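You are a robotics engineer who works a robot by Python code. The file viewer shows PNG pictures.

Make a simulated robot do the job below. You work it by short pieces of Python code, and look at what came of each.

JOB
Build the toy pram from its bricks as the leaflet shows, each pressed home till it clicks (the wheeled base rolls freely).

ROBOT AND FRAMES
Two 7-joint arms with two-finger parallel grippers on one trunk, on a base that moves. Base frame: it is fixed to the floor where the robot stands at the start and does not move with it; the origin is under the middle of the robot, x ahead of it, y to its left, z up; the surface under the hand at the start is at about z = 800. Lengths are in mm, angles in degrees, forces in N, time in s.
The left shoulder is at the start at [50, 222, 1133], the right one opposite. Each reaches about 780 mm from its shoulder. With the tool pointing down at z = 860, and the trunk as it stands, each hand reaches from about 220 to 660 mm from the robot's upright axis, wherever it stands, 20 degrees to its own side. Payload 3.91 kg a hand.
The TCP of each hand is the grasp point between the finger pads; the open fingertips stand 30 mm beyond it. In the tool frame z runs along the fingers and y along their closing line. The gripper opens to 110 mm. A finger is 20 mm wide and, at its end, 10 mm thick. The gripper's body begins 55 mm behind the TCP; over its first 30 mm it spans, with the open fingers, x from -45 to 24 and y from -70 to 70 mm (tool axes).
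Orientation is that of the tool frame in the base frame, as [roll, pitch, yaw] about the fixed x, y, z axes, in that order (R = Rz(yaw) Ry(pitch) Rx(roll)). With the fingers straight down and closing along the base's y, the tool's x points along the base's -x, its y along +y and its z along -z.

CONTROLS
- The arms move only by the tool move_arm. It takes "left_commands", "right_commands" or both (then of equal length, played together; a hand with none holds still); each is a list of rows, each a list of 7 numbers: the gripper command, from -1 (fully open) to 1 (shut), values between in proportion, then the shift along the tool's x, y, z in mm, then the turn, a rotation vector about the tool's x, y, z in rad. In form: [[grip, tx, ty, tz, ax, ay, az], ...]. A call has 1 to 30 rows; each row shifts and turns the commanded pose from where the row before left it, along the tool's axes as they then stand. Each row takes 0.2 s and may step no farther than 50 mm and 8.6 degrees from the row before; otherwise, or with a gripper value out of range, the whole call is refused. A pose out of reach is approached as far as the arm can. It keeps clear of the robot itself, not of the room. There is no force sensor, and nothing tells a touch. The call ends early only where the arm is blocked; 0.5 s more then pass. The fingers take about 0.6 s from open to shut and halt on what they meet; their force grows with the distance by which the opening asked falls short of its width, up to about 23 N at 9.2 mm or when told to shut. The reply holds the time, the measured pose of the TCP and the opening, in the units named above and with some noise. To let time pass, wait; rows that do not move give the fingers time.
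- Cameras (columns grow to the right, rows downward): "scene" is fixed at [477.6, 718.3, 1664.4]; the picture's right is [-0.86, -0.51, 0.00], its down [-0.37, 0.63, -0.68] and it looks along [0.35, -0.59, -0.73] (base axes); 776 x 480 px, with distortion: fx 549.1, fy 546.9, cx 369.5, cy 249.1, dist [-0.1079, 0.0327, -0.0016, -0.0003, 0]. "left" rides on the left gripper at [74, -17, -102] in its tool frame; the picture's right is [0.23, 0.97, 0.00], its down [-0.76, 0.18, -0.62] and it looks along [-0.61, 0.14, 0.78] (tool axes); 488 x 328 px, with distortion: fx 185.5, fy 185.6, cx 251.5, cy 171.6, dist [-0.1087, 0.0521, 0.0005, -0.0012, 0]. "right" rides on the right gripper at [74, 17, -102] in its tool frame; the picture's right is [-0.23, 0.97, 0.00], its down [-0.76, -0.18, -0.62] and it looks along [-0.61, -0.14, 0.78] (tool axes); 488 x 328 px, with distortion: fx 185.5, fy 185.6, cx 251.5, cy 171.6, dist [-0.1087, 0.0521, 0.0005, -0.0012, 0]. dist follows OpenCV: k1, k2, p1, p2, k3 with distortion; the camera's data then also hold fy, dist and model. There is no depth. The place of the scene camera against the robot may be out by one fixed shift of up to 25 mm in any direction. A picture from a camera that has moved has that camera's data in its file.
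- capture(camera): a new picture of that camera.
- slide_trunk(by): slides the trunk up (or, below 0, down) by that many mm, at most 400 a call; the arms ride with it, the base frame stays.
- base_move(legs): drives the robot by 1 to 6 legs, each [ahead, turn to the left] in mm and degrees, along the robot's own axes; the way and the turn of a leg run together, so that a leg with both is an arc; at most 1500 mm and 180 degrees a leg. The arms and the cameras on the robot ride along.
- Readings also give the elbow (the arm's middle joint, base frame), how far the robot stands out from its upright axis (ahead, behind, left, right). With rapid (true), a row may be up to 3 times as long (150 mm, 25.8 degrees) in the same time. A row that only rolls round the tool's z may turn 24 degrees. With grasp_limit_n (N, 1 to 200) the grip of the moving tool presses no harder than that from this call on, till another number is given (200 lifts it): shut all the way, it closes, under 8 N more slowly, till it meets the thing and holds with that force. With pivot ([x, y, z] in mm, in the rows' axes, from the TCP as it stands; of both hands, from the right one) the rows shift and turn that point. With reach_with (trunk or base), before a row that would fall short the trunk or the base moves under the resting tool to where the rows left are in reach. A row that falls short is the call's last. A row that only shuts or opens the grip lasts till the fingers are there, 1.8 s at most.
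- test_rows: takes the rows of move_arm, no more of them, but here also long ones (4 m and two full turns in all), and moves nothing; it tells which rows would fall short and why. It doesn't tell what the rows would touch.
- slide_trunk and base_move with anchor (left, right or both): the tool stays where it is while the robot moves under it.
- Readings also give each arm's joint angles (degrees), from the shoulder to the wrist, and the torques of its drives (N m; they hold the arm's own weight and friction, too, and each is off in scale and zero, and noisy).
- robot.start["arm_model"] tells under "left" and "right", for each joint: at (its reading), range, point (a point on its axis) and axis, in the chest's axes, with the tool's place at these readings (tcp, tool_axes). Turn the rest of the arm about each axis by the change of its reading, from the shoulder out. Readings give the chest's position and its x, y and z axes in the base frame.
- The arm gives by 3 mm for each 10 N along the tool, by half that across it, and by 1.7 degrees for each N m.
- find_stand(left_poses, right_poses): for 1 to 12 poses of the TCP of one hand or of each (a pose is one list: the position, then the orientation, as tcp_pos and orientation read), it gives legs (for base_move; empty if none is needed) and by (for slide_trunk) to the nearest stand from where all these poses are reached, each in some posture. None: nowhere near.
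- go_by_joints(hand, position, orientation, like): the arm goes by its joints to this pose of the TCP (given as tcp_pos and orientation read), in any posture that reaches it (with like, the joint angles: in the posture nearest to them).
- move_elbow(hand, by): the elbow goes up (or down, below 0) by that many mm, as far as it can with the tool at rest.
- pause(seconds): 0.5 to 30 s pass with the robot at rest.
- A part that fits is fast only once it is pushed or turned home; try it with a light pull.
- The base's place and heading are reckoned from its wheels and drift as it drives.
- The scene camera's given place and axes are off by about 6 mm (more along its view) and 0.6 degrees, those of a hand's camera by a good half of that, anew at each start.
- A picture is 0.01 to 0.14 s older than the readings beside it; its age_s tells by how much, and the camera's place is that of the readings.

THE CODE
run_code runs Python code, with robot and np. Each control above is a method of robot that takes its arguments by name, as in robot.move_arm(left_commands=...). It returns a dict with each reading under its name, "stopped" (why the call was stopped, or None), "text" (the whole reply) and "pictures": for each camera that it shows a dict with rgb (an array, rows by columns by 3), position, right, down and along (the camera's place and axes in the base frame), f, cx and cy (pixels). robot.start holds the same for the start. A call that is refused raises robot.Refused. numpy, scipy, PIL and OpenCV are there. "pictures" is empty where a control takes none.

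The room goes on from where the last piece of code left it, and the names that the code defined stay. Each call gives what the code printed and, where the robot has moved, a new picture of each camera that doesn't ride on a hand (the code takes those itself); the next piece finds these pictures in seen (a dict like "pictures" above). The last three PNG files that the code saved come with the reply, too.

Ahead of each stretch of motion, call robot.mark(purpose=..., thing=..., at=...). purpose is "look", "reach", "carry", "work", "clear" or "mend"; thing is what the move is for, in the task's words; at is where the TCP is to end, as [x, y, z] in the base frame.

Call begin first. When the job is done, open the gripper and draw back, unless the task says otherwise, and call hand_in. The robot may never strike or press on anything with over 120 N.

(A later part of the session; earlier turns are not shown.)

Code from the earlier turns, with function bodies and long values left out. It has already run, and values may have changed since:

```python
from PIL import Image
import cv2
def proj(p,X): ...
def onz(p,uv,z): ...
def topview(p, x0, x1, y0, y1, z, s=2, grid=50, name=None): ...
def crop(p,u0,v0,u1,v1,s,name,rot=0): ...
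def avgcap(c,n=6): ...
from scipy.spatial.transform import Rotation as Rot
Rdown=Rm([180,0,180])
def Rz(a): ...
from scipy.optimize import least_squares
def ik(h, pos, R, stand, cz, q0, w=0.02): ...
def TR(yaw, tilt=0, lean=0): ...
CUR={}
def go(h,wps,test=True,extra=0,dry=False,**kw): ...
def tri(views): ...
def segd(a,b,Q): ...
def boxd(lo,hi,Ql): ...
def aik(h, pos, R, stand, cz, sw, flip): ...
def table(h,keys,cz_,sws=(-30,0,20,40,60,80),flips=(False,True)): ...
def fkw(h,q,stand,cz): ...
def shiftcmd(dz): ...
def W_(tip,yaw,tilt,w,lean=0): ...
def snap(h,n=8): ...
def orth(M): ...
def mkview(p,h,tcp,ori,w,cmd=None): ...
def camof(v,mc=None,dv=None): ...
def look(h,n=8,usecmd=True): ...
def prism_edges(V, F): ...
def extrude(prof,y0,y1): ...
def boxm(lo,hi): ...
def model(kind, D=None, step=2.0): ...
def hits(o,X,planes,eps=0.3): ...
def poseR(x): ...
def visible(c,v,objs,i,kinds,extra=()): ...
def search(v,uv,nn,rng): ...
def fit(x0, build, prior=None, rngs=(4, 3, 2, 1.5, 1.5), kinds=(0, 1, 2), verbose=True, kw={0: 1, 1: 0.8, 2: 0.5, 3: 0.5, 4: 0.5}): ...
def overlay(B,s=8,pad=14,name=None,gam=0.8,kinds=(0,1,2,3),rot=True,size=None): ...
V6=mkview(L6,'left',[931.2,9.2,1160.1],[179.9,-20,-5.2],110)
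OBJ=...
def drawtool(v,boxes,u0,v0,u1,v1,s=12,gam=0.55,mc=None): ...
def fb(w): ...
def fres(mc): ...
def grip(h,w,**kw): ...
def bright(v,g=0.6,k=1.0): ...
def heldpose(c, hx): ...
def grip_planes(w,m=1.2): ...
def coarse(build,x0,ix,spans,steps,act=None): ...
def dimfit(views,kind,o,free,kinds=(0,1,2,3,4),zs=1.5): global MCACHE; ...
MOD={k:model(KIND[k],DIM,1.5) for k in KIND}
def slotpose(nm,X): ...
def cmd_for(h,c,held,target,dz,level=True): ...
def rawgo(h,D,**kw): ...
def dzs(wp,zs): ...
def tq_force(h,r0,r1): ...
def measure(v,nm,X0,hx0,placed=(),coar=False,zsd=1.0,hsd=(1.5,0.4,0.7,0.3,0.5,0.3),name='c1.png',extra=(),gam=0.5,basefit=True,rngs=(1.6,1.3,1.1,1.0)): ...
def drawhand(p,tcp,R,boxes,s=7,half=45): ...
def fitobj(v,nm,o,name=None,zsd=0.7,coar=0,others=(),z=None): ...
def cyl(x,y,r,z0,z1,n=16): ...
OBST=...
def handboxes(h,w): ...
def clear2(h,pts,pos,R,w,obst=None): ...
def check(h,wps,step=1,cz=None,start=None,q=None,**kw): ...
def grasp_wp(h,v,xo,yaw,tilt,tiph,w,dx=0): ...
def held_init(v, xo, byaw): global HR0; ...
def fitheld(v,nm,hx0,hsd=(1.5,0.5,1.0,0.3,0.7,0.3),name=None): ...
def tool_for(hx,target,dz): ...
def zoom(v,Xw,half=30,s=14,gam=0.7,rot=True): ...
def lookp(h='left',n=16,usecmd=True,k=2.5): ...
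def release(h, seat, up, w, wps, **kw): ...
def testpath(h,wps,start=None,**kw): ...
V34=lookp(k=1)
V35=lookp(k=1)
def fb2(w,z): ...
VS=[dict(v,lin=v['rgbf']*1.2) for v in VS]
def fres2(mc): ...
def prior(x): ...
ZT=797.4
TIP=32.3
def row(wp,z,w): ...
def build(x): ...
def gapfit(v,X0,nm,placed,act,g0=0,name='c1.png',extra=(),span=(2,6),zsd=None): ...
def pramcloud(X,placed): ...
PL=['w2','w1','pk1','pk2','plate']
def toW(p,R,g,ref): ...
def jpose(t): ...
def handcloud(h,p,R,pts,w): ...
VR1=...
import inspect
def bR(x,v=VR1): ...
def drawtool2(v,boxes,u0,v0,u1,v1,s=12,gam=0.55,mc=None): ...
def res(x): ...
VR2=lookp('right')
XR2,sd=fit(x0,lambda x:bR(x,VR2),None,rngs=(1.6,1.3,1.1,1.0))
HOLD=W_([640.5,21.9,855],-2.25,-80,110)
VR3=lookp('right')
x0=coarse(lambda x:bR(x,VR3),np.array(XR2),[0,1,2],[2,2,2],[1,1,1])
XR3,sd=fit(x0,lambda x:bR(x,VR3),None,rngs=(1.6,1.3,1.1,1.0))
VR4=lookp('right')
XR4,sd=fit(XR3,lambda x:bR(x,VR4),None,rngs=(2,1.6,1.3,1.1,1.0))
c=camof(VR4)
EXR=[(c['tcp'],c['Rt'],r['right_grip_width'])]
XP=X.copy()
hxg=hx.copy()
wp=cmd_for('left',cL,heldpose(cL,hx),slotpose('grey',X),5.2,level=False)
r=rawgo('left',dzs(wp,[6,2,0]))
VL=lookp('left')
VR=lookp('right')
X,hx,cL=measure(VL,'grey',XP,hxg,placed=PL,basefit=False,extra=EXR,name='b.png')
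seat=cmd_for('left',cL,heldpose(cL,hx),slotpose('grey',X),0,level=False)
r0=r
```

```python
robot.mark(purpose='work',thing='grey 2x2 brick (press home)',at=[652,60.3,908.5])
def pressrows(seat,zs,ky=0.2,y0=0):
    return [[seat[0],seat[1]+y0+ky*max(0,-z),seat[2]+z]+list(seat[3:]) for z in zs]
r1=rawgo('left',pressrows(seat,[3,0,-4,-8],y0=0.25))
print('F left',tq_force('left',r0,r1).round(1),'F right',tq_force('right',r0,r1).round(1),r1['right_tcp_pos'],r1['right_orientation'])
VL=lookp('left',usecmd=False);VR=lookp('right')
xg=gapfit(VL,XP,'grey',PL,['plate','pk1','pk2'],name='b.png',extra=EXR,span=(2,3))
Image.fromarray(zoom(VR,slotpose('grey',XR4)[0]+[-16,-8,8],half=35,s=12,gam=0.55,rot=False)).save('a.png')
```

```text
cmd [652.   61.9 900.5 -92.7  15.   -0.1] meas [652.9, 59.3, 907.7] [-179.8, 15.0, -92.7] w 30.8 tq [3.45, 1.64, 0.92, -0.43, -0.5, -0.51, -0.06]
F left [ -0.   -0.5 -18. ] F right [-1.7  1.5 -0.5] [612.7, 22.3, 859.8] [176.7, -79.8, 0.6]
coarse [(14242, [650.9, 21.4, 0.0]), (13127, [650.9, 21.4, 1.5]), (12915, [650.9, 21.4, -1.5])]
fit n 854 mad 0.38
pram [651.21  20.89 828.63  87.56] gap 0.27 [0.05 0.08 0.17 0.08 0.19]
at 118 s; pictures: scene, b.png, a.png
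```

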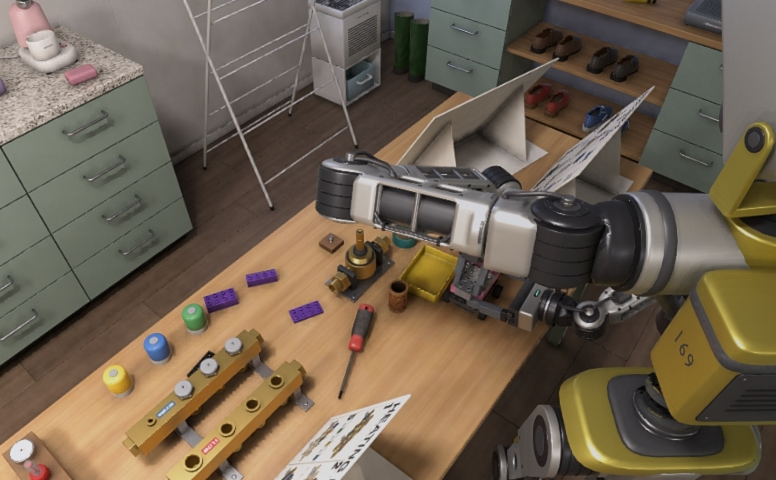

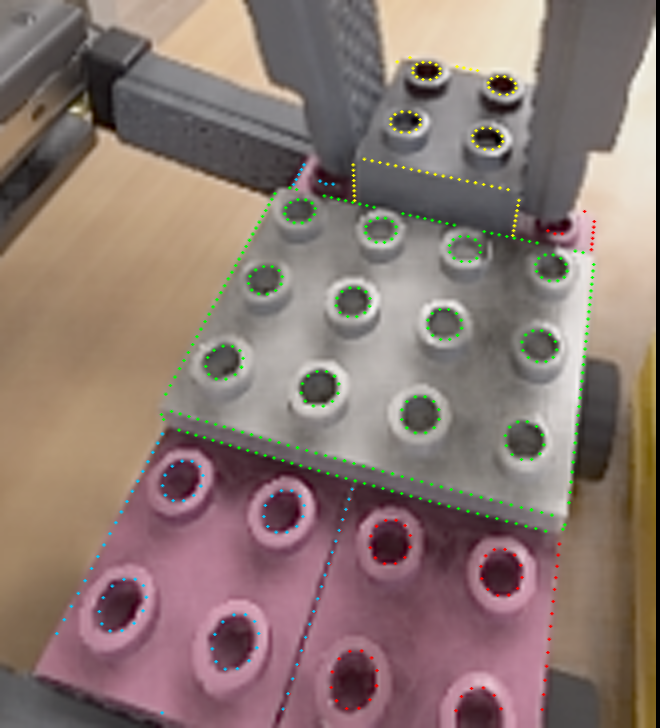

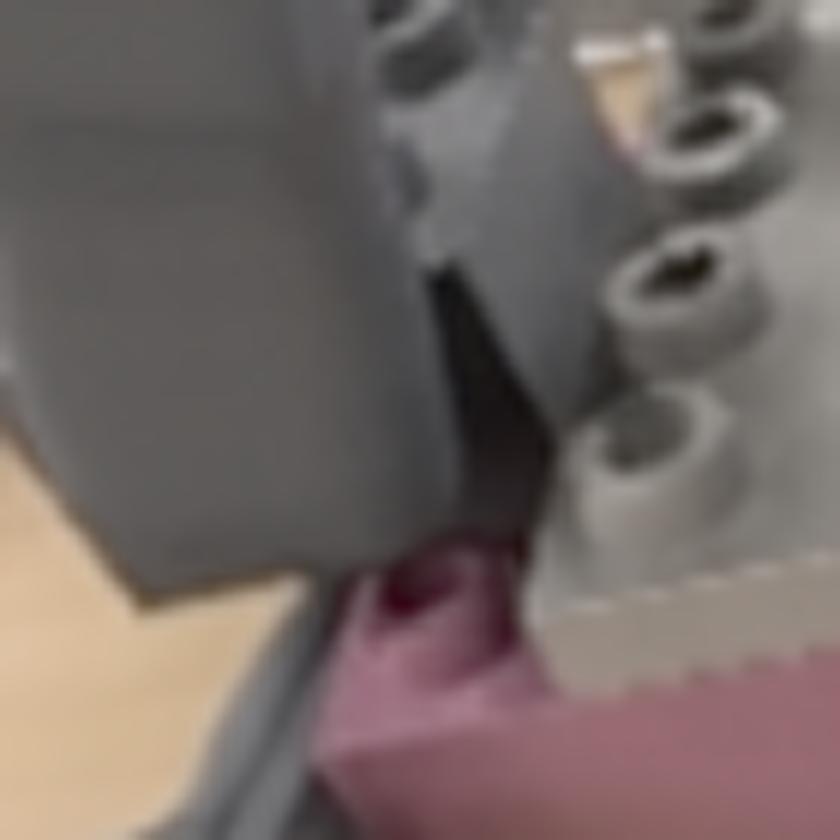

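```python
PL.append('grey');OBST['PRAM']=pramcloud(XP,PL)
g=OBST['green'];print(g.min(0),g.max(0));g=OBST['blue'];print(g.min(0),g.max(0));g=OBST['manif'];print(g.min(0),g.max(0))
o=OBJ['purple']
up=row(seat,seat[2]+28,44)
for tilt in [-20,-25]:
    wps=[up,W_([740,105,945],-80,8,60),W_([880,185,950],-58,-6,78),W_([1030,280,900],-38,tilt+3,78),W_([o[0]-9,o[1]+6,ZT+40],o[2],tilt,78)]
    print('tilt',tilt)
    q=check('left',wps+[W_([o[0],o[1],ZT+12],o[2],tilt,76)],2,start=row(seat,seat[2],44))
    testpath('left',wps+[W_([o[0],o[1],ZT+12],o[2],tilt,76)])
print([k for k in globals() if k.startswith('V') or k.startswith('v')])
```

```text
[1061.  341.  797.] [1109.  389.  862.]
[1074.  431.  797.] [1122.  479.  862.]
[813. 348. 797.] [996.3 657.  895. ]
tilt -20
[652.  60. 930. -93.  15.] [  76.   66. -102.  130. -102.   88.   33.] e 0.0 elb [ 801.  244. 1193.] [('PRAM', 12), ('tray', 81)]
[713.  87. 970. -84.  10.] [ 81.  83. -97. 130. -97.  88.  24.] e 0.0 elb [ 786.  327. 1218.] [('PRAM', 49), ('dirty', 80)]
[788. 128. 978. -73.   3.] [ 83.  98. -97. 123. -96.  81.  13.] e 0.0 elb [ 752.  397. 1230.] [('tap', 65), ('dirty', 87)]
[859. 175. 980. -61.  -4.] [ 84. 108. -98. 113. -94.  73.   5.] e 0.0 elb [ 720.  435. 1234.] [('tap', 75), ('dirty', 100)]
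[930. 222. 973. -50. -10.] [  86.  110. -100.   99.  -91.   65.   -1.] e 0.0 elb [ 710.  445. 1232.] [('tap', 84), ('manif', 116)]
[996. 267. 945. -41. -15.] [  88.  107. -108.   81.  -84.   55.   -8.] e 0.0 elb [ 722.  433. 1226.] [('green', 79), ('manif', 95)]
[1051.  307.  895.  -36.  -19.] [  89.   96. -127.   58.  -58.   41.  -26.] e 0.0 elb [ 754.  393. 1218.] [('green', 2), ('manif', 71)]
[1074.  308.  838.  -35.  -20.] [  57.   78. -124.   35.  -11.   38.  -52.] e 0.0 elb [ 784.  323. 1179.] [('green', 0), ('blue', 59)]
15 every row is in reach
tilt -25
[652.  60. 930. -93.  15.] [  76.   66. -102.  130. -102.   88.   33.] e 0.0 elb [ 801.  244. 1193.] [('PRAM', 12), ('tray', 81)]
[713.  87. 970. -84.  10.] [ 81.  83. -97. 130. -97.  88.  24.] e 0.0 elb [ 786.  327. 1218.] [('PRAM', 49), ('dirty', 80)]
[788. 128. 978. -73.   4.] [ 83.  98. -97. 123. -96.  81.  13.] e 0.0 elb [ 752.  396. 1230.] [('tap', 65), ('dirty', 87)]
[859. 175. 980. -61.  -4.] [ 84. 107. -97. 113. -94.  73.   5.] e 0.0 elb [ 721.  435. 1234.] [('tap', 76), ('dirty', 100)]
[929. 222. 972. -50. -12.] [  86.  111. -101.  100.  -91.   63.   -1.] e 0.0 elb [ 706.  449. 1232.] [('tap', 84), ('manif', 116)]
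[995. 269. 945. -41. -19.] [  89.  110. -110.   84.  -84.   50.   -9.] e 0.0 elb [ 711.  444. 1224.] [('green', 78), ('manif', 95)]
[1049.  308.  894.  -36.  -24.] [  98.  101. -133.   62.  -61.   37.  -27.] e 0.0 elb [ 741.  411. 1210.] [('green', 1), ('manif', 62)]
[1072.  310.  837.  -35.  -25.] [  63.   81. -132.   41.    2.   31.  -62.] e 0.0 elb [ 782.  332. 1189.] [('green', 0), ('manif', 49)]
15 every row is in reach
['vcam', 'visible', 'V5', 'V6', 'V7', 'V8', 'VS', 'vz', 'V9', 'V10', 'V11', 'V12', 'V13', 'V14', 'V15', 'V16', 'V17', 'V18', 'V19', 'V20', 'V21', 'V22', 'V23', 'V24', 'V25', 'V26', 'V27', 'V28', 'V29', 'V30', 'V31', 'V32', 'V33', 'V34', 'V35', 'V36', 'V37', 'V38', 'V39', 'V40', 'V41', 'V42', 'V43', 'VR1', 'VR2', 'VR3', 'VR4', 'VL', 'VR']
at 118 s; pictures: scene
```

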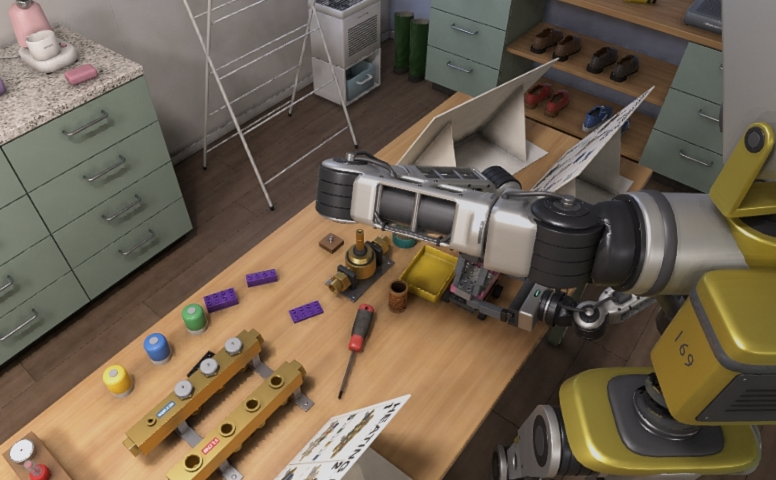

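```python
print(robot.start['arm_model']['left'].keys() if isinstance(robot.start['arm_model']['left'],dict) else type(robot.start['arm_model']['left']))
am=robot.start['arm_model']['left']
print({k:(v if k!='joints' else [j['range'] for j in v]) for k,v in am.items()} if isinstance(am,dict) else am)
P=np.array([1085,365,830.])
for k in [k for k in globals() if k[0]=='V']:
    v=globals()[k]
    if isinstance(v,dict) and 'h' in v:
        c=camof(v);d=(P-c['position'])@c['along']
        if d>0:
            u=proj(c,P)
            if 0<u[0]<488 and 0<u[1]<328: print(k,v['h'],c['position'].round(),round(np.linalg.norm(P-c['position'])),u.round())
    else: print(k,type(v), len(v) if hasattr(v,'__len__') else '')
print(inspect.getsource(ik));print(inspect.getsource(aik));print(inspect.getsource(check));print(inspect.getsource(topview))
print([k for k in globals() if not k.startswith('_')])
```

```text
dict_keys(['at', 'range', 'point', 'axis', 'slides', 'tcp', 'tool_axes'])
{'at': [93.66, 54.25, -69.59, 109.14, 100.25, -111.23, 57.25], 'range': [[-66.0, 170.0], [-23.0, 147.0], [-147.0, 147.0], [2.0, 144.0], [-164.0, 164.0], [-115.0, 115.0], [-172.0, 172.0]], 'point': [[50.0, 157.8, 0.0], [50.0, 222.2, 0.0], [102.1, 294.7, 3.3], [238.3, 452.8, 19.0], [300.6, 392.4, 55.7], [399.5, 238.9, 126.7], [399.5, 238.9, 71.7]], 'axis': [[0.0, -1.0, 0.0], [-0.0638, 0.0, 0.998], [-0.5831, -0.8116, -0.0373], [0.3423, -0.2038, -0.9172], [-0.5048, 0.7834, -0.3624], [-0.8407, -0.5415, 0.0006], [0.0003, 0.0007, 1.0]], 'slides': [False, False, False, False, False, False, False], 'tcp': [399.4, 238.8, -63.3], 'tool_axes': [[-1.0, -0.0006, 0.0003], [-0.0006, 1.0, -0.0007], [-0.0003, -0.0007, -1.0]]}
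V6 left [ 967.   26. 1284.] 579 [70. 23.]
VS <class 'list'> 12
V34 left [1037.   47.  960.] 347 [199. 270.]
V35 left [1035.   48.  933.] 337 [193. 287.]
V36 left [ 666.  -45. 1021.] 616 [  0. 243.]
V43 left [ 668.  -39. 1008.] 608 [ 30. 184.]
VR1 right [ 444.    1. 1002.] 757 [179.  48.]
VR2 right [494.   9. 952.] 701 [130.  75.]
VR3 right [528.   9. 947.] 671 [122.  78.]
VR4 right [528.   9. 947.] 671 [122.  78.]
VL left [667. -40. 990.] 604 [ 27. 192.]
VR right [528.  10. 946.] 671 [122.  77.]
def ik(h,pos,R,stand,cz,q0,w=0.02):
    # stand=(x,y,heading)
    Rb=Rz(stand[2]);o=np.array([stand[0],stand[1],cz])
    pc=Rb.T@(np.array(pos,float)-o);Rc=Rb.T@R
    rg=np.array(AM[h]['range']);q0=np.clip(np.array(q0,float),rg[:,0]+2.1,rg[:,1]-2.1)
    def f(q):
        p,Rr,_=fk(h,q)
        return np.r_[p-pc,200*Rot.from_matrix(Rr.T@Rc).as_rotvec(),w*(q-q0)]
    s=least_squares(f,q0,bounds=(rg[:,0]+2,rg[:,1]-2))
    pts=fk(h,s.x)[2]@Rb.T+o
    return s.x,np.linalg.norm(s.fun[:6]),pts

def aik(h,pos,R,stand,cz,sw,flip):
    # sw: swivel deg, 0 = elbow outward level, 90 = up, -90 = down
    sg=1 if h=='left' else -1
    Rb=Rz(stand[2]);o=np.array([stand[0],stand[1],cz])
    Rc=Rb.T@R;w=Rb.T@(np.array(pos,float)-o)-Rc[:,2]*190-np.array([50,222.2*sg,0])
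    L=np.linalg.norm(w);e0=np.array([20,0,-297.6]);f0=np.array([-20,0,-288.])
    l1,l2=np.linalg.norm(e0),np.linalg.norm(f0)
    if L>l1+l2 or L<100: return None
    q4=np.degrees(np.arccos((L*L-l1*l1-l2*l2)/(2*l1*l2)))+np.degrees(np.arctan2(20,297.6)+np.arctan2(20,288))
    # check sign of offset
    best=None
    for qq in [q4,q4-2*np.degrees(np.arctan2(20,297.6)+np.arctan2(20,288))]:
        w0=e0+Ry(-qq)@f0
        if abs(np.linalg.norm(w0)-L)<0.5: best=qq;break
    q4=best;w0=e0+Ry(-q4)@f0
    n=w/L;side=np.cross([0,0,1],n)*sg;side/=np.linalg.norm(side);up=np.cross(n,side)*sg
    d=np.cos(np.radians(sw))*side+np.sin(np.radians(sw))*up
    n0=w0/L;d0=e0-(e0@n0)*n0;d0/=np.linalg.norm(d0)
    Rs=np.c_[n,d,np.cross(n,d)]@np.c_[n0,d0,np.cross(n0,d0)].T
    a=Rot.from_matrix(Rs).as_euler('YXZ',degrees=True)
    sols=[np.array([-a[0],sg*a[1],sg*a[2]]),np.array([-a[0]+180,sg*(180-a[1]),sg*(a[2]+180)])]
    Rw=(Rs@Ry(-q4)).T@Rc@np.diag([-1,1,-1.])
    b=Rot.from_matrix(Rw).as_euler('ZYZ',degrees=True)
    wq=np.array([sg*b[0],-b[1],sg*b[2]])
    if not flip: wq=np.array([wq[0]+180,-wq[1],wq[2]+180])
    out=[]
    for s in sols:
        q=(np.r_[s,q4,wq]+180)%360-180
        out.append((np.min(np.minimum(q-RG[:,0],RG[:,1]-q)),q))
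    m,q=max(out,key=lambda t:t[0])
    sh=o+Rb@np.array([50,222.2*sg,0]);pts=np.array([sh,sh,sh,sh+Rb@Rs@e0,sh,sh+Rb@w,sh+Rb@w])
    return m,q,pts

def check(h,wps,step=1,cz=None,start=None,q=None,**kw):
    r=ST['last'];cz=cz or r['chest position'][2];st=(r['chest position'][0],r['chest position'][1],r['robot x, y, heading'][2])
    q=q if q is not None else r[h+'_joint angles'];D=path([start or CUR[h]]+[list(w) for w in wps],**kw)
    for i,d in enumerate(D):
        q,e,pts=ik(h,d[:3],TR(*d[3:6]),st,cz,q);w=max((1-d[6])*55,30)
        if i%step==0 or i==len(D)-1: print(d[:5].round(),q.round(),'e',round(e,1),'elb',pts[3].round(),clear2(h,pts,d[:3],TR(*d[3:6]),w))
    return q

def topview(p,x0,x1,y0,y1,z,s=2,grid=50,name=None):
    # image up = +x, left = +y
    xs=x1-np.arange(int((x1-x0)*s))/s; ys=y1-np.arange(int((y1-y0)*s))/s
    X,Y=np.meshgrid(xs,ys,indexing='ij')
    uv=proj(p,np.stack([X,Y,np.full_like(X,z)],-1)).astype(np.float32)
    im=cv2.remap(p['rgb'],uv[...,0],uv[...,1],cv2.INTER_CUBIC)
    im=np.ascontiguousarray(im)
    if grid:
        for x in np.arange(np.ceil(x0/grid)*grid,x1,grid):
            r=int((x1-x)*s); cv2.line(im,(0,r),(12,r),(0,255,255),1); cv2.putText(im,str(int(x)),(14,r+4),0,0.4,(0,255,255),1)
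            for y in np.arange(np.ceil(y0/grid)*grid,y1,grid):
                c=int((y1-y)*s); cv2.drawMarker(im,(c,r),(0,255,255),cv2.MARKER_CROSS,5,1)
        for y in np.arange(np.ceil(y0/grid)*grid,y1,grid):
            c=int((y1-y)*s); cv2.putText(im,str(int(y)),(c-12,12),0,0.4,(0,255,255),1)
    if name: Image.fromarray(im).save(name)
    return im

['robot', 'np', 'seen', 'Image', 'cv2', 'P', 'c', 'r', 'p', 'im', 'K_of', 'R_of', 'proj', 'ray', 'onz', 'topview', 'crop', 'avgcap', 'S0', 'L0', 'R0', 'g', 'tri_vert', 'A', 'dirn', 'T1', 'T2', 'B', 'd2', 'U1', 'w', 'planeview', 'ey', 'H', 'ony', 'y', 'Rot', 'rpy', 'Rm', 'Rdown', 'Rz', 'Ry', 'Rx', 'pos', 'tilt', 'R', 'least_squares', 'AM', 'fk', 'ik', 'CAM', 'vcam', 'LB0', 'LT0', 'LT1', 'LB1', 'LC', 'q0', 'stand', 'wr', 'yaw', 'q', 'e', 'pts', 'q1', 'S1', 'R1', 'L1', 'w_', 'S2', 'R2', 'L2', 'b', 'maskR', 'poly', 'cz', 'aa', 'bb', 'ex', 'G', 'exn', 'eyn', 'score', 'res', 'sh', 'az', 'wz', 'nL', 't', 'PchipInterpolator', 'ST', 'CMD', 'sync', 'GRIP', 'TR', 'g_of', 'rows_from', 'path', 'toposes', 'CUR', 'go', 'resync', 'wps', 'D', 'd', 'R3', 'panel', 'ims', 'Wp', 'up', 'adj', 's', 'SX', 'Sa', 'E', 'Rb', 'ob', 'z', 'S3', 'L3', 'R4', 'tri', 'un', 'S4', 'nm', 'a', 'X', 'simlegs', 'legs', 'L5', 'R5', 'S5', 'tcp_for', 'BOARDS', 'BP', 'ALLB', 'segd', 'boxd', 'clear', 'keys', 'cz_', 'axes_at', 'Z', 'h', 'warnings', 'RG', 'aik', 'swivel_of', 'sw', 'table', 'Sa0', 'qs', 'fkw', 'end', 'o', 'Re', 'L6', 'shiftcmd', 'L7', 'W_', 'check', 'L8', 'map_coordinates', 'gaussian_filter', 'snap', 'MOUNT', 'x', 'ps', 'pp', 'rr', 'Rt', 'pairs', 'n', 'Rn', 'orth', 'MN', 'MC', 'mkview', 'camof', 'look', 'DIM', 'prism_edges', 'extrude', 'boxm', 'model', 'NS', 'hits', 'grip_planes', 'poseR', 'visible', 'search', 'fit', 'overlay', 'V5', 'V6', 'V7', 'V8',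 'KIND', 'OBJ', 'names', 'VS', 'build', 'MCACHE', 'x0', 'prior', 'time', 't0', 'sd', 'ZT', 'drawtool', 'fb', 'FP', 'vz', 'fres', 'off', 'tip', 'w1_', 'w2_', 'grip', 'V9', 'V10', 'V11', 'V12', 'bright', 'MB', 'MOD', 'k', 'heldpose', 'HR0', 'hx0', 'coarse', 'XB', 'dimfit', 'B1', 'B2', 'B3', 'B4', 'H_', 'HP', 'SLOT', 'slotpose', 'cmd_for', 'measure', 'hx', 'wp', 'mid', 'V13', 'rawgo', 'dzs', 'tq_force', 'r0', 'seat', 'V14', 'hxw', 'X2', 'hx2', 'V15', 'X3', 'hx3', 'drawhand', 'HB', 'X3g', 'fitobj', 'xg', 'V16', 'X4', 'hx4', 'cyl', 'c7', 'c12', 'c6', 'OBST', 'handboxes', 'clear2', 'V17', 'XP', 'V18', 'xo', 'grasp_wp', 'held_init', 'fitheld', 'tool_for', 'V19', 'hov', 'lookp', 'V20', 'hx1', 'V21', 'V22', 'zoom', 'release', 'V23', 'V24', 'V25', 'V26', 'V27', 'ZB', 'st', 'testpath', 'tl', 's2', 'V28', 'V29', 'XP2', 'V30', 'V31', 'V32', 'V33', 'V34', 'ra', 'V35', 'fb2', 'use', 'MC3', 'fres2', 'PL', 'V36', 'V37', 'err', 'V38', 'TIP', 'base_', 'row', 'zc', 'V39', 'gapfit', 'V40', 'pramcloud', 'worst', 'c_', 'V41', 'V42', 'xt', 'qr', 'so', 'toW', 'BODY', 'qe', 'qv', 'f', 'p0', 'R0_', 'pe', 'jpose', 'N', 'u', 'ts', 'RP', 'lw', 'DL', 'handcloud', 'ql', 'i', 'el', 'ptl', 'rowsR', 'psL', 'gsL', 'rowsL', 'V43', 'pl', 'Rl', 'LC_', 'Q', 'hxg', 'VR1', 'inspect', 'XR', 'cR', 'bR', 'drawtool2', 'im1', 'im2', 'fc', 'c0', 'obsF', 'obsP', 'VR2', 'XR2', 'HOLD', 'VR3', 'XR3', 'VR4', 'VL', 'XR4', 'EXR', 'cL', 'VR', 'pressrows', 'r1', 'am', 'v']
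at 118 s; pictures: none, as the robot has not moved
```

```python
def ovl(v,sets,ctr,half,s,rot=False,gam=0.7):
    c=camof(v);u,w=proj(c,np.array(ctr,float)).astype(int);u0,v0=max(u-half,0),max(w-half,0)
    sub=v['rgbf'][v0:v0+2*half,u0:u0+2*half];sub=np.pad(sub,((0,2*half-sub.shape[0]),(0,2*half-sub.shape[1]),(0,0)))
    im=cv2.resize((255*(sub/255)**gam).astype(np.uint8),None,fx=s,fy=s,interpolation=cv2.INTER_CUBIC)
    for k,Q in enumerate(sets):
        for q in proj(c,Q):
            if abs(q).max()<2000: cv2.circle(im,tuple((((q-[u0,v0]+.5)*s-.5)*16).astype(int).tolist()),16,[(255,0,0),(0,255,255),(255,255,0)][k%3],-1,cv2.LINE_AA,4)
    return np.ascontiguousarray(im[::-1,::-1]) if rot else im
def ring(x,y,r,z): a=np.linspace(0,2*np.pi,30);return np.c_[x+r*np.cos(a),y+r*np.sin(a),np.full(30,z)]
def mpts(nm,o): m=MOD[nm];return m['X'][m['K']==0][::2]@Rz(o[2]).T+[o[0],o[1],ZT]
sets=[np.vstack([ring(1085,365,22,z) for z in (ZT,ZT+50)]),mpts('purple',OBJ['purple'])]
Image.fromarray(np.hstack([ovl(V34,sets,[1085,340,820],32,10,True),ovl(VR2,sets,[1085,340,820],20,16)])).save('a.png')
Image.fromarray(np.hstack([ovl(V6,sets,[1085,340,820],24,13,True),ovl(V35,sets,[1085,340,820],31,10,True)[:620].repeat(1,0) if False else ovl(V35,sets,[1085,340,820],24,13,True)])).save('b.png')
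for i,v in enumerate(VS):
    print(i,type(v),camof(v)['position'].round() if isinstance(v,dict) else '')
crop(avgcap('scene',6),170,255,290,365,8,'c.png')
```

```text
0 <class 'dict'> [ 644.  -12. 1274.]
1 <class 'dict'> [ 967.   26. 1284.]
2 <class 'dict'> [ 965.   26. 1185.]
3 <class 'dict'> [1062.  -96. 1003.]
4 <class 'dict'> [1065. -101.  958.]
5 <class 'dict'> [1065. -102. 1059.]
6 <class 'dict'> [ 595.  -45. 1016.]
7 <class 'dict'> [1011. -116.  988.]
8 <class 'dict'> [ 737.   23. 1006.]
9 <class 'dict'> [733.  27. 981.]
10 <class 'dict'> [1037.   47.  960.]
11 <class 'dict'> [1035.   48.  934.]
at 118 s; pictures: a.png, b.png, c.png
```

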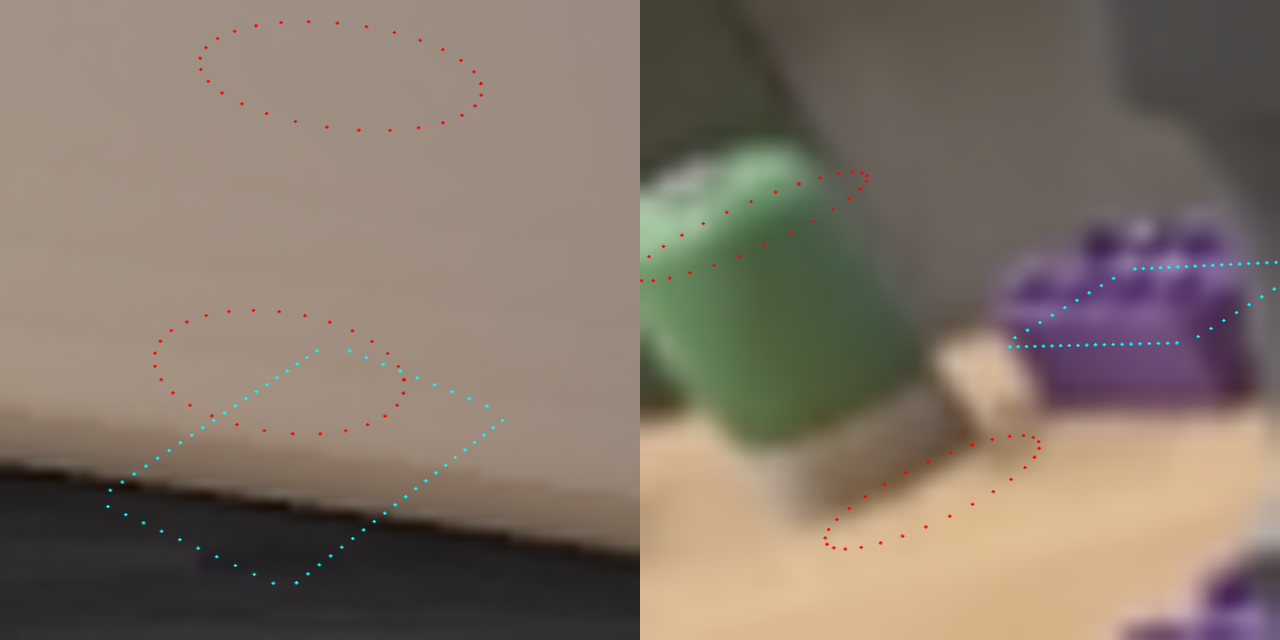

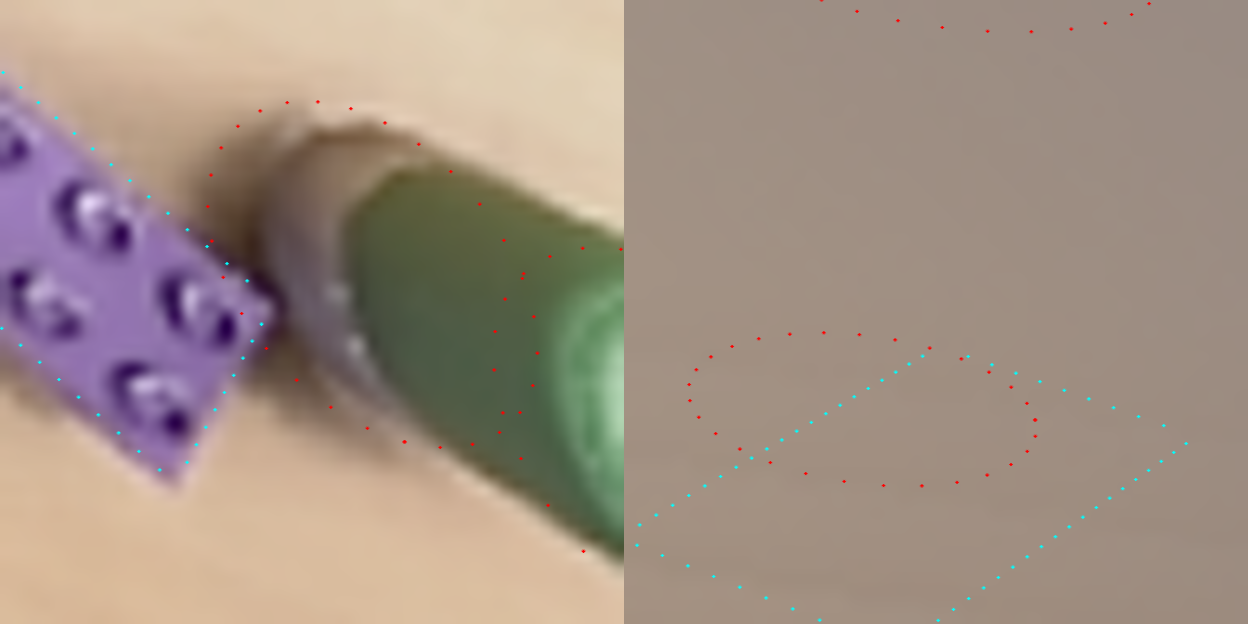

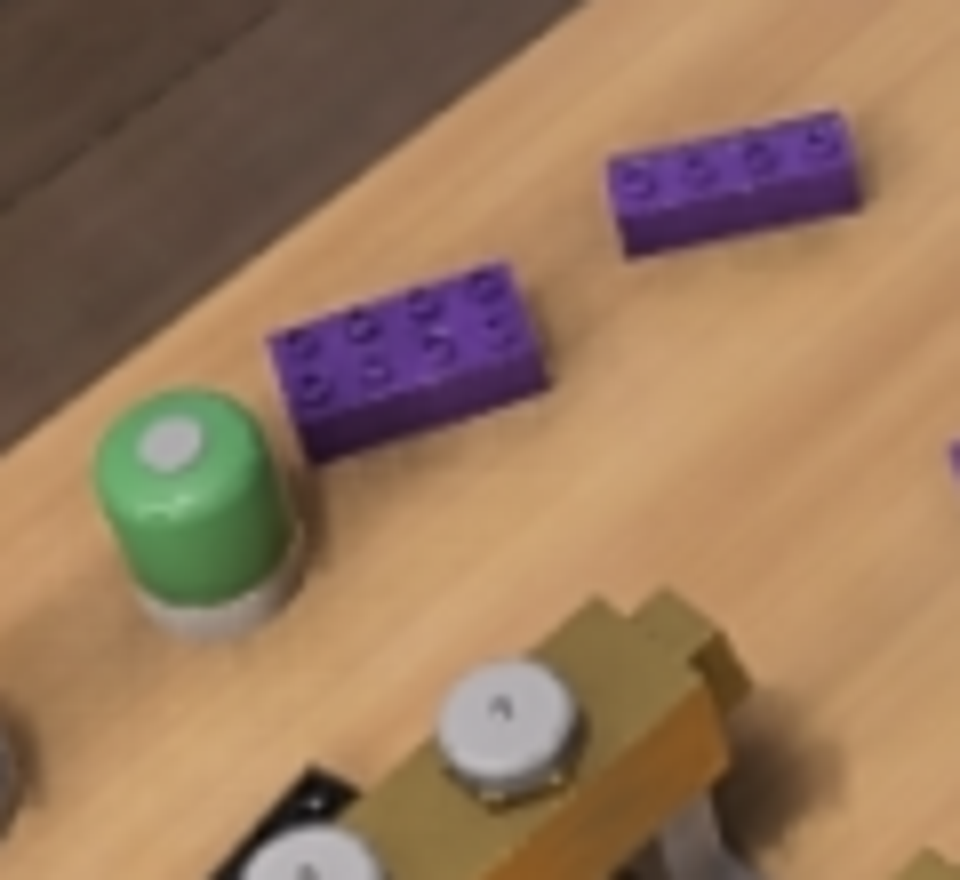

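```python
S=avgcap('scene',6)
def sp(u,v): return np.array([170+(u+.5)/8-.5,255+(v+.5)/8-.5])
o=OBJ['purple'];cor=np.array([[16,32,19.2],[16,-32,19.2],[-16,-32,19.2],[-16,32,19.2]])@Rz(o[2]).T+[o[0],o[1],ZT]
ob_=np.array([sp(268,337),sp(510,262),sp(533,345),sp(297,425)])
duv=(ob_-proj(S,cor));print(duv);duv=duv.mean(0)
def res(x):
    cx,cy,r,h=x
    top=proj(S,np.array([cx,cy,ZT+h]))+duv-sp(168,443)
    B=proj(S,np.c_[cx+r*np.cos(np.linspace(0,6.28,200)),cy+r*np.sin(np.linspace(0,6.28,200)),np.full(200,ZT)])+duv
    e=[np.linalg.norm(B-sp(*p),axis=1).min() for p in [(205,642),(150,618),(270,615),(303,560)]]
    return np.r_[top,e,(r-21)/3]
s=least_squares(res,[1085,372,20,55]);print(s.x,s.fun)
cx,cy,rr,hh=s.x
sets=[np.vstack([ring(cx,cy,rr,ZT),ring(cx,cy,21,ZT+hh-6)]),mpts('purple',OBJ['purple'])]
Image.fromarray(ovl(V6,sets,[1085,370,825],34,12,True)).save('a.png')
```

```text
[[6.8  3.13]
 [5.8  3.88]
 [4.6  2.84]
 [6.88 2.37]]
[1086.66  370.4    20.02   51.99] [-0.08  0.03  0.25  0.03  0.31  0.12 -0.33]
at 118 s; pictures: a.png
```

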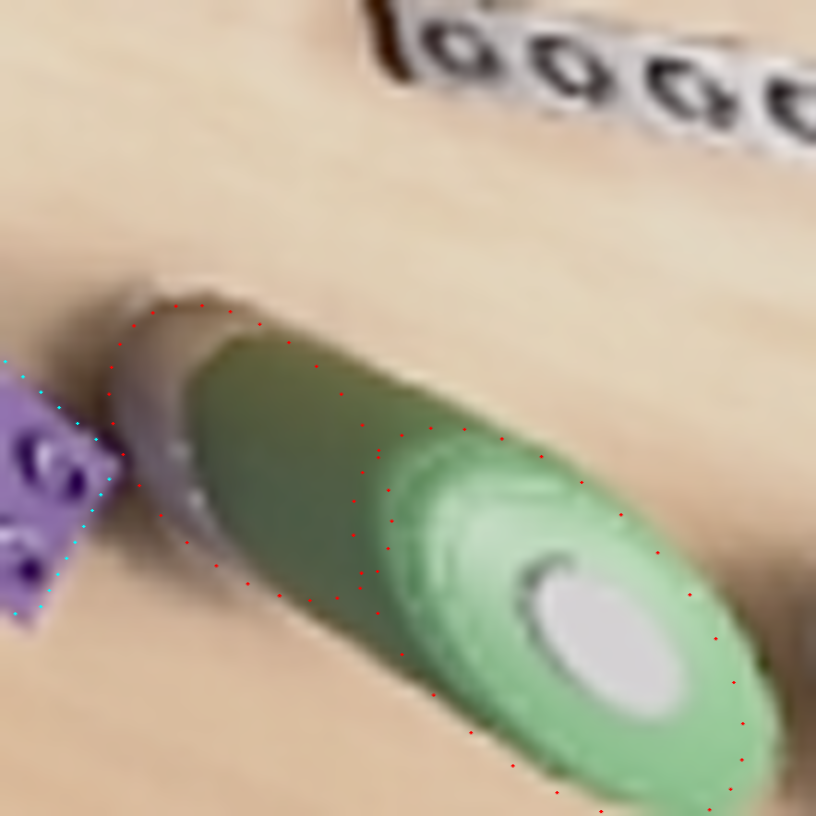

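```python
crop(S,110,320,290,470,6,'a.png')
im=(255*(V6['rgbf']/255)**0.7).astype(np.uint8)
Image.fromarray(im[::-1,::-1].copy()).resize((1220,820),Image.BICUBIC).save('b.png')
im=(255*(VR1['rgbf']/255)**0.7).astype(np.uint8)
crop(im,40,25,200,125,7,'c.png')
g=OBST['manif'];print(len(g),np.unique(g[:,2].round()))
for z in np.unique(g[:,2].round()):
    q=g[g[:,2].round()==z];print(z,q.min(0).round(),q.max(0).round(),len(q))
```

```text
7680 [797. 806. 807. 815. 816. 824. 825. 826. 833. 834. 836. 842. 844. 846. 850. 853. 856. 859. 862. 865. 868. 871. 875. 877. 881. 886. 890. 895.]
797.0 [813. 348. 797.] [996. 657. 797.] 576
806.0 [813. 358. 806.] [996. 657. 806.] 544
807.0 [917. 348. 807.] [963. 407. 807.] 32
815.0 [921. 378. 815.] [996. 647. 815.] 256
816.0 [813. 348. 816.] [963. 657. 816.] 320
824.0 [921. 378. 824.] [996. 647. 824.] 256
825.0 [813. 358. 825.] [893. 657. 825.] 288
826.0 [917. 348. 826.] [963. 407. 826.] 32
833.0 [921. 378. 833.] [996. 647. 833.] 256
834.0 [813. 358. 834.] [893. 657. 834.] 288
836.0 [917. 348. 836.] [963. 407. 836.] 32
842.0 [921. 378. 842.] [996. 647. 842.] 256
844.0 [813. 358. 844.] [893. 657. 844.] 288
846.0 [917. 348. 846.] [963. 407. 846.] 32
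850.0 [921. 378. 850.] [996. 647. 850.] 256
853.0 [813. 358. 853.] [893. 657. 853.] 288
856.0 [917. 348. 856.] [963. 407. 856.] 32
859.0 [921. 378. 859.] [996. 647. 859.] 256
862.0 [813. 358. 862.] [893. 657. 862.] 288
865.0 [917. 348. 865.] [963. 407. 865.] 32
868.0 [921. 378. 868.] [996. 647. 868.] 256
871.0 [813. 358. 871.] [893. 657. 871.] 288
875.0 [917. 348. 875.] [963. 407. 875.] 96
877.0 [921. 378. 877.] [996. 647. 877.] 256
881.0 [813. 358. 881.] [893. 657. 881.] 288
886.0 [921. 378. 886.] [996. 647. 886.] 256
890.0 [813. 358. 890.] [893. 657. 890.] 864
895.0 [921. 378. 895.] [996. 647. 895.] 768
at 118 s; pictures: a.png, b.png, c.png
```

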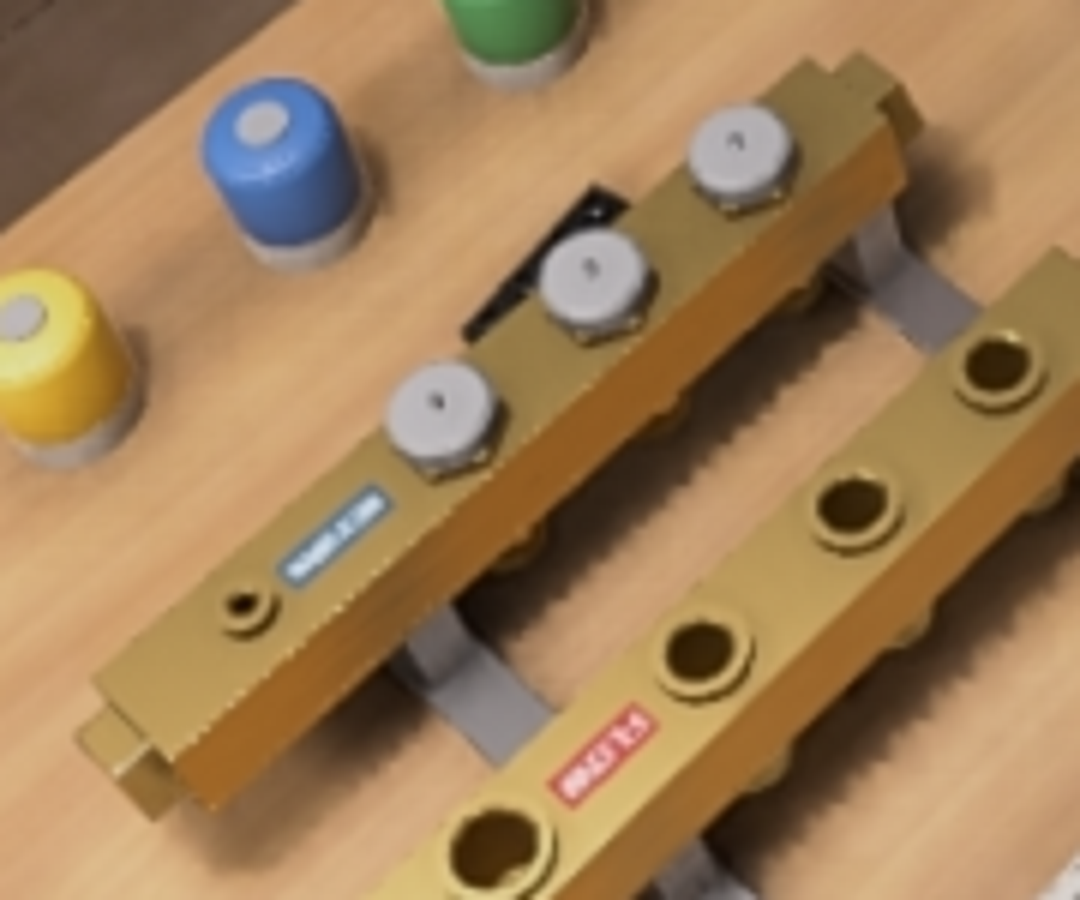

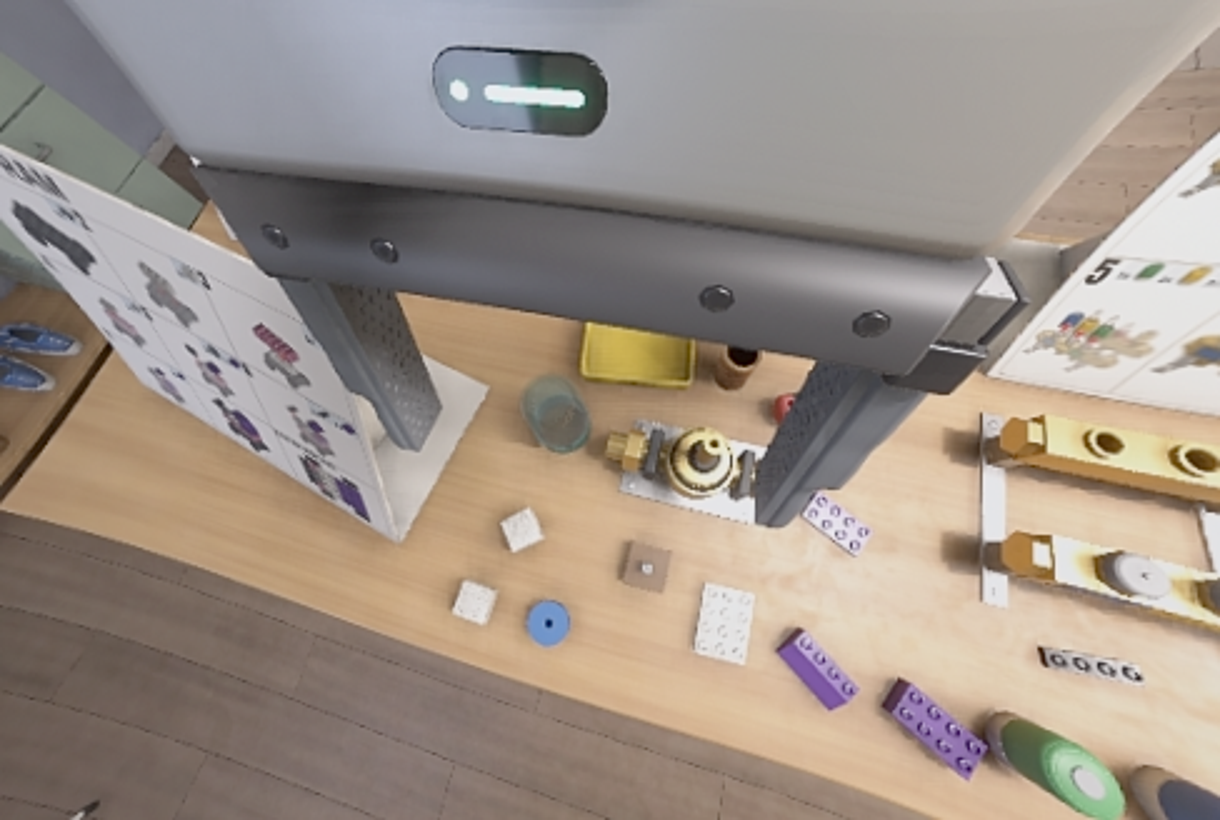

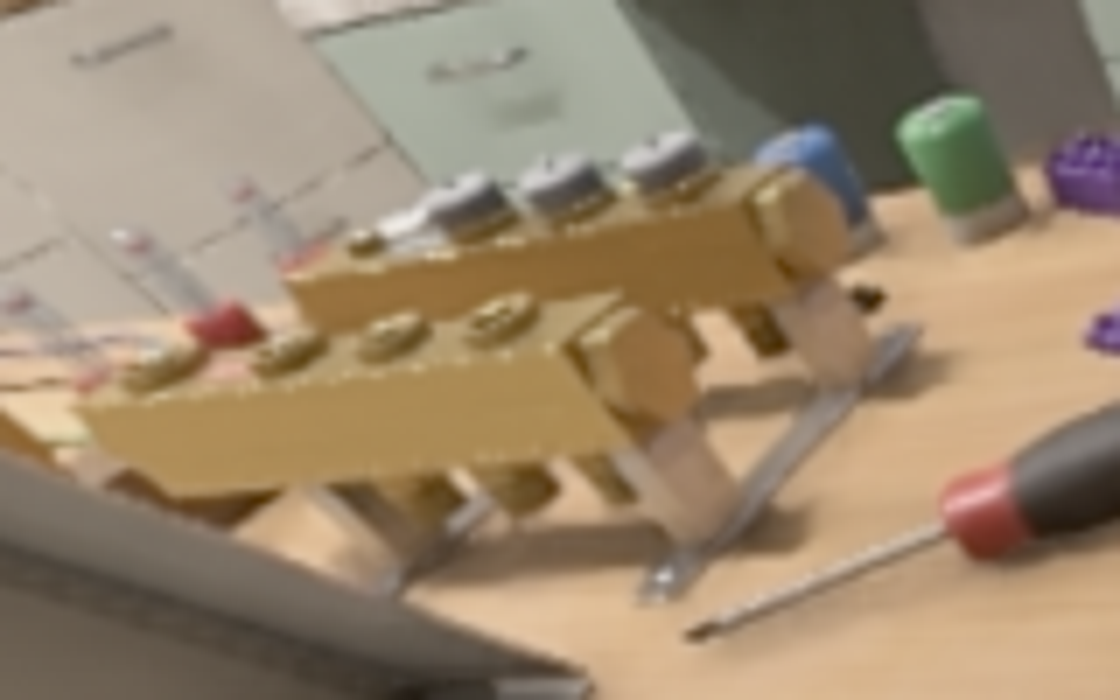

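```python
def s2(u,v): return np.array([110+(u+.5)/6-.5,320+(v+.5)/6-.5])-duv
def v6(u,v): return np.array([487-((u+.5)/2.5-.5),327-((v+.5)/2.5-.5)])
def r1_(u,v): return np.array([40+(u+.5)/7-.5,25+(v+.5)/7-.5])
cV6=camof(V6);cR1=camof(VR1)
k1=tri([(S,s2(738,141)),(cV6,v6(1146,576))]);print(k1)
print(tri([(S,s2(738,141)),(cR1,r1_(650,140))]),tri([(S,s2(592,266)),(cR1,r1_(550,160))]),tri([(S,s2(437,400)),(cR1,r1_(460,182))]))
# bar corner (top, +x side, -y end)
print(tri([(S,s2(806,60)),(cV6,v6(1052,583))]),tri([(S,s2(882,110)),(cV6,v6(1052,535))]))
for uv in [(738,141),(592,266),(437,400)]: print(onz(S,s2(*uv),k1[0][2]))
for uv in [(806,60),(95,680),(882,110),(172,762)]: print(onz(S,s2(*uv),870))
print('blue',onz(S,s2(264,124),ZT+52))
```

```text
(array([940.88, 404.69, 896.41]), [[0.4, 0.1], [-0.5, -0.4]])
(array([940.2 , 405.66, 899.96]), [[-0.1, -0.5], [-0.1, 0.3]]) (array([947.3 , 457.94, 900.51]), [[-0.1, -0.4], [-0.1, 0.3]]) (array([955.2 , 510.51, 899.38]), [[-0.1, -0.3], [-0.1, 0.2]])
(array([955.59, 363.8 , 874.94]), [[0.2, 0.1], [-0.2, -0.2]]) (array([920.45, 367.77, 880.34]), [[1.3, 0.3], [-1.1, -1.1]])
[[941.58 404.87 896.41]]
[[949.17 457.06 896.41]]
[[956.57 510.04 896.41]]
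[[958.98 361.69 870.  ]]
[[992.03 611.83 870.  ]]
[[928.59 363.89 870.  ]]
[[958.18 616.8  870.  ]]
blue [[1096.61  456.37  849.4 ]]
at 118 s; pictures: none, as the robot has not moved
```

```python
OBST['green']=np.vstack([cyl(1087,370.5,21,ZT,ZT+48,72),cyl(1087,370.5,18,ZT+44,ZT+52.5,72)])
OBST['blue']=cyl(1096.6,456.4,21.5,ZT,ZT+53,48)
bar=np.array([[957+(33/249)*(y-363)-dx,y,z] for y in np.arange(345,630,4.) for dx in (0,9,18,27,36) for z in (840,860,878)])
OBST['manif']=np.vstack([bar]+[cyl(x,y,17,878,898,32) for x,y in [(941,405),(948.5,457.5),(956,510)]]+[OBST['manif'][OBST['manif'][:,0]<900]])
SH=np.array([507.5,227.6,1231.2]);o=OBJ['purple'];out=[]
for yaw in [-35,-38,-41,-44,-47]:
  for t in [17,19,21,23]:
    for dx in [0,3,5]:
        dl=np.radians(o[2]-yaw);w=2*(32/np.cos(dl)+(10+dx)*np.tan(dl)+3.5)
        R=TR(yaw,-t);tip=np.array([o[0],o[1],ZT+11])+Rz(yaw)@[dx,0,0];tcp=tip-TIP*R[:,2]
        L=np.linalg.norm(tcp-190*R[:,2]-SH);Ql=(OBST['green']-tcp)@R
        d=min(boxd(lo,hi,Ql) for lo,hi in handboxes('left',w))
        out.append((yaw,t,dx,round(w),round(L),round(d,1)))
for x in out:
    if x[4]<=580 and x[5]>1.5: print(x)
o=OBJ['black']
for t in [0,2,4,6]:
    R=TR(o[2]-180,t);tcp=np.array([o[0],o[1],ZT+2])-TIP*R[:,2];Ql=(OBST['manif']-tcp)@R
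    print(t,np.linalg.norm(tcp-190*R[:,2]-SH).round(),[round(boxd(lo,hi,Ql)) for lo,hi in handboxes('left',80)+[([-45,-55,-85],[24,55,-55])]])
```

```text
(-44, 19, 3, 76, 580, np.float64(1.8))
(-44, 21, 5, 77, 578, np.float64(2.2))
(-47, 21, 3, 78, 580, np.float64(2.8))
(-47, 23, 5, 79, 579, np.float64(3.1))
0 586.0 [14, 65, 26, 44, 28, 44, 24, 42, 15]
2 579.0 [11, 62, 23, 41, 27, 43, 22, 39, 12]
4 572.0 [8, 59, 20, 38, 26, 42, 19, 37, 9]
6 566.0 [6, 56, 17, 36, 25, 41, 16, 34, 7]
at 118 s; pictures: none, as the robot has not moved
```

```python
o=OBJ['purple']
for t in [6,10,14,18]:
    wps=[up,W_([740,105,945],-80,8,60),W_([880,185,950],-58,-6,78),W_([1030,280,900],-42,-t,78),W_([o[0],o[1],ZT+40],-40,-t,76),W_([o[0],o[1],ZT+13],-40,-t,76)]
    R=TR(-40,-t);print(t,np.linalg.norm(np.array(wps[-1][:3])-190*R[:,2]-SH).round(),end=' ');testpath('left',wps)
for dzt in [40,60]:
  out=[]
  for yaw in [-35,-38,-41]:
   for t in [8,10,12,14,16]:
    for dx in [0,2,4]:
        dl=np.radians(o[2]-yaw);w=2*(32/np.cos(dl)+(10+dx)*np.tan(dl)+4)
        R=TR(yaw,-t);tip=np.array([o[0],o[1],ZT+11])+Rz(yaw)@[dx,0,0];tcp=tip-TIP*R[:,2]
        L=np.linalg.norm(tcp-190*R[:,2]-SH+[0,0,dzt]);Ql=(OBST['green']-tcp)@R
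        d=min(boxd(lo,hi,Ql) for lo,hi in handboxes('left',w))
        if L<=580 and d>3.5: out.append((yaw,t,dx,round(w),round(L),round(float(d),1)))
  print(dzt,out)
```

```text
6 600.0 15 left hand would fall short: row 14, 15 (row 14: the arm is stretched; short by 6.0 mm and 0.0 degrees; the last pose is in reach with the trunk moved by -50.0 mm; with reach_with the robot looks for a place from which the rows are in reach)
10 591.0 15 every row is in reach
14 583.0 15 every row is in reach
18 577.0 15 every row is in reach
40 [(-38, 10, 4, 74, 580, 4.2), (-41, 12, 4, 75, 577, 5.3), (-41, 14, 4, 75, 573, 3.9)]
60 [(-38, 8, 2, 73, 578, 3.6), (-38, 8, 4, 74, 579, 5.5), (-38, 10, 4, 74, 575, 4.2), (-41, 8, 0, 75, 578, 4.2), (-41, 8, 2, 75, 579, 6.2), (-41, 10, 2, 75, 575, 4.8), (-41, 10, 4, 75, 576, 6.8), (-41, 12, 4, 75, 572, 5.3), (-41, 14, 4, 75, 568, 3.9)]
at 118 s; pictures: scene
```

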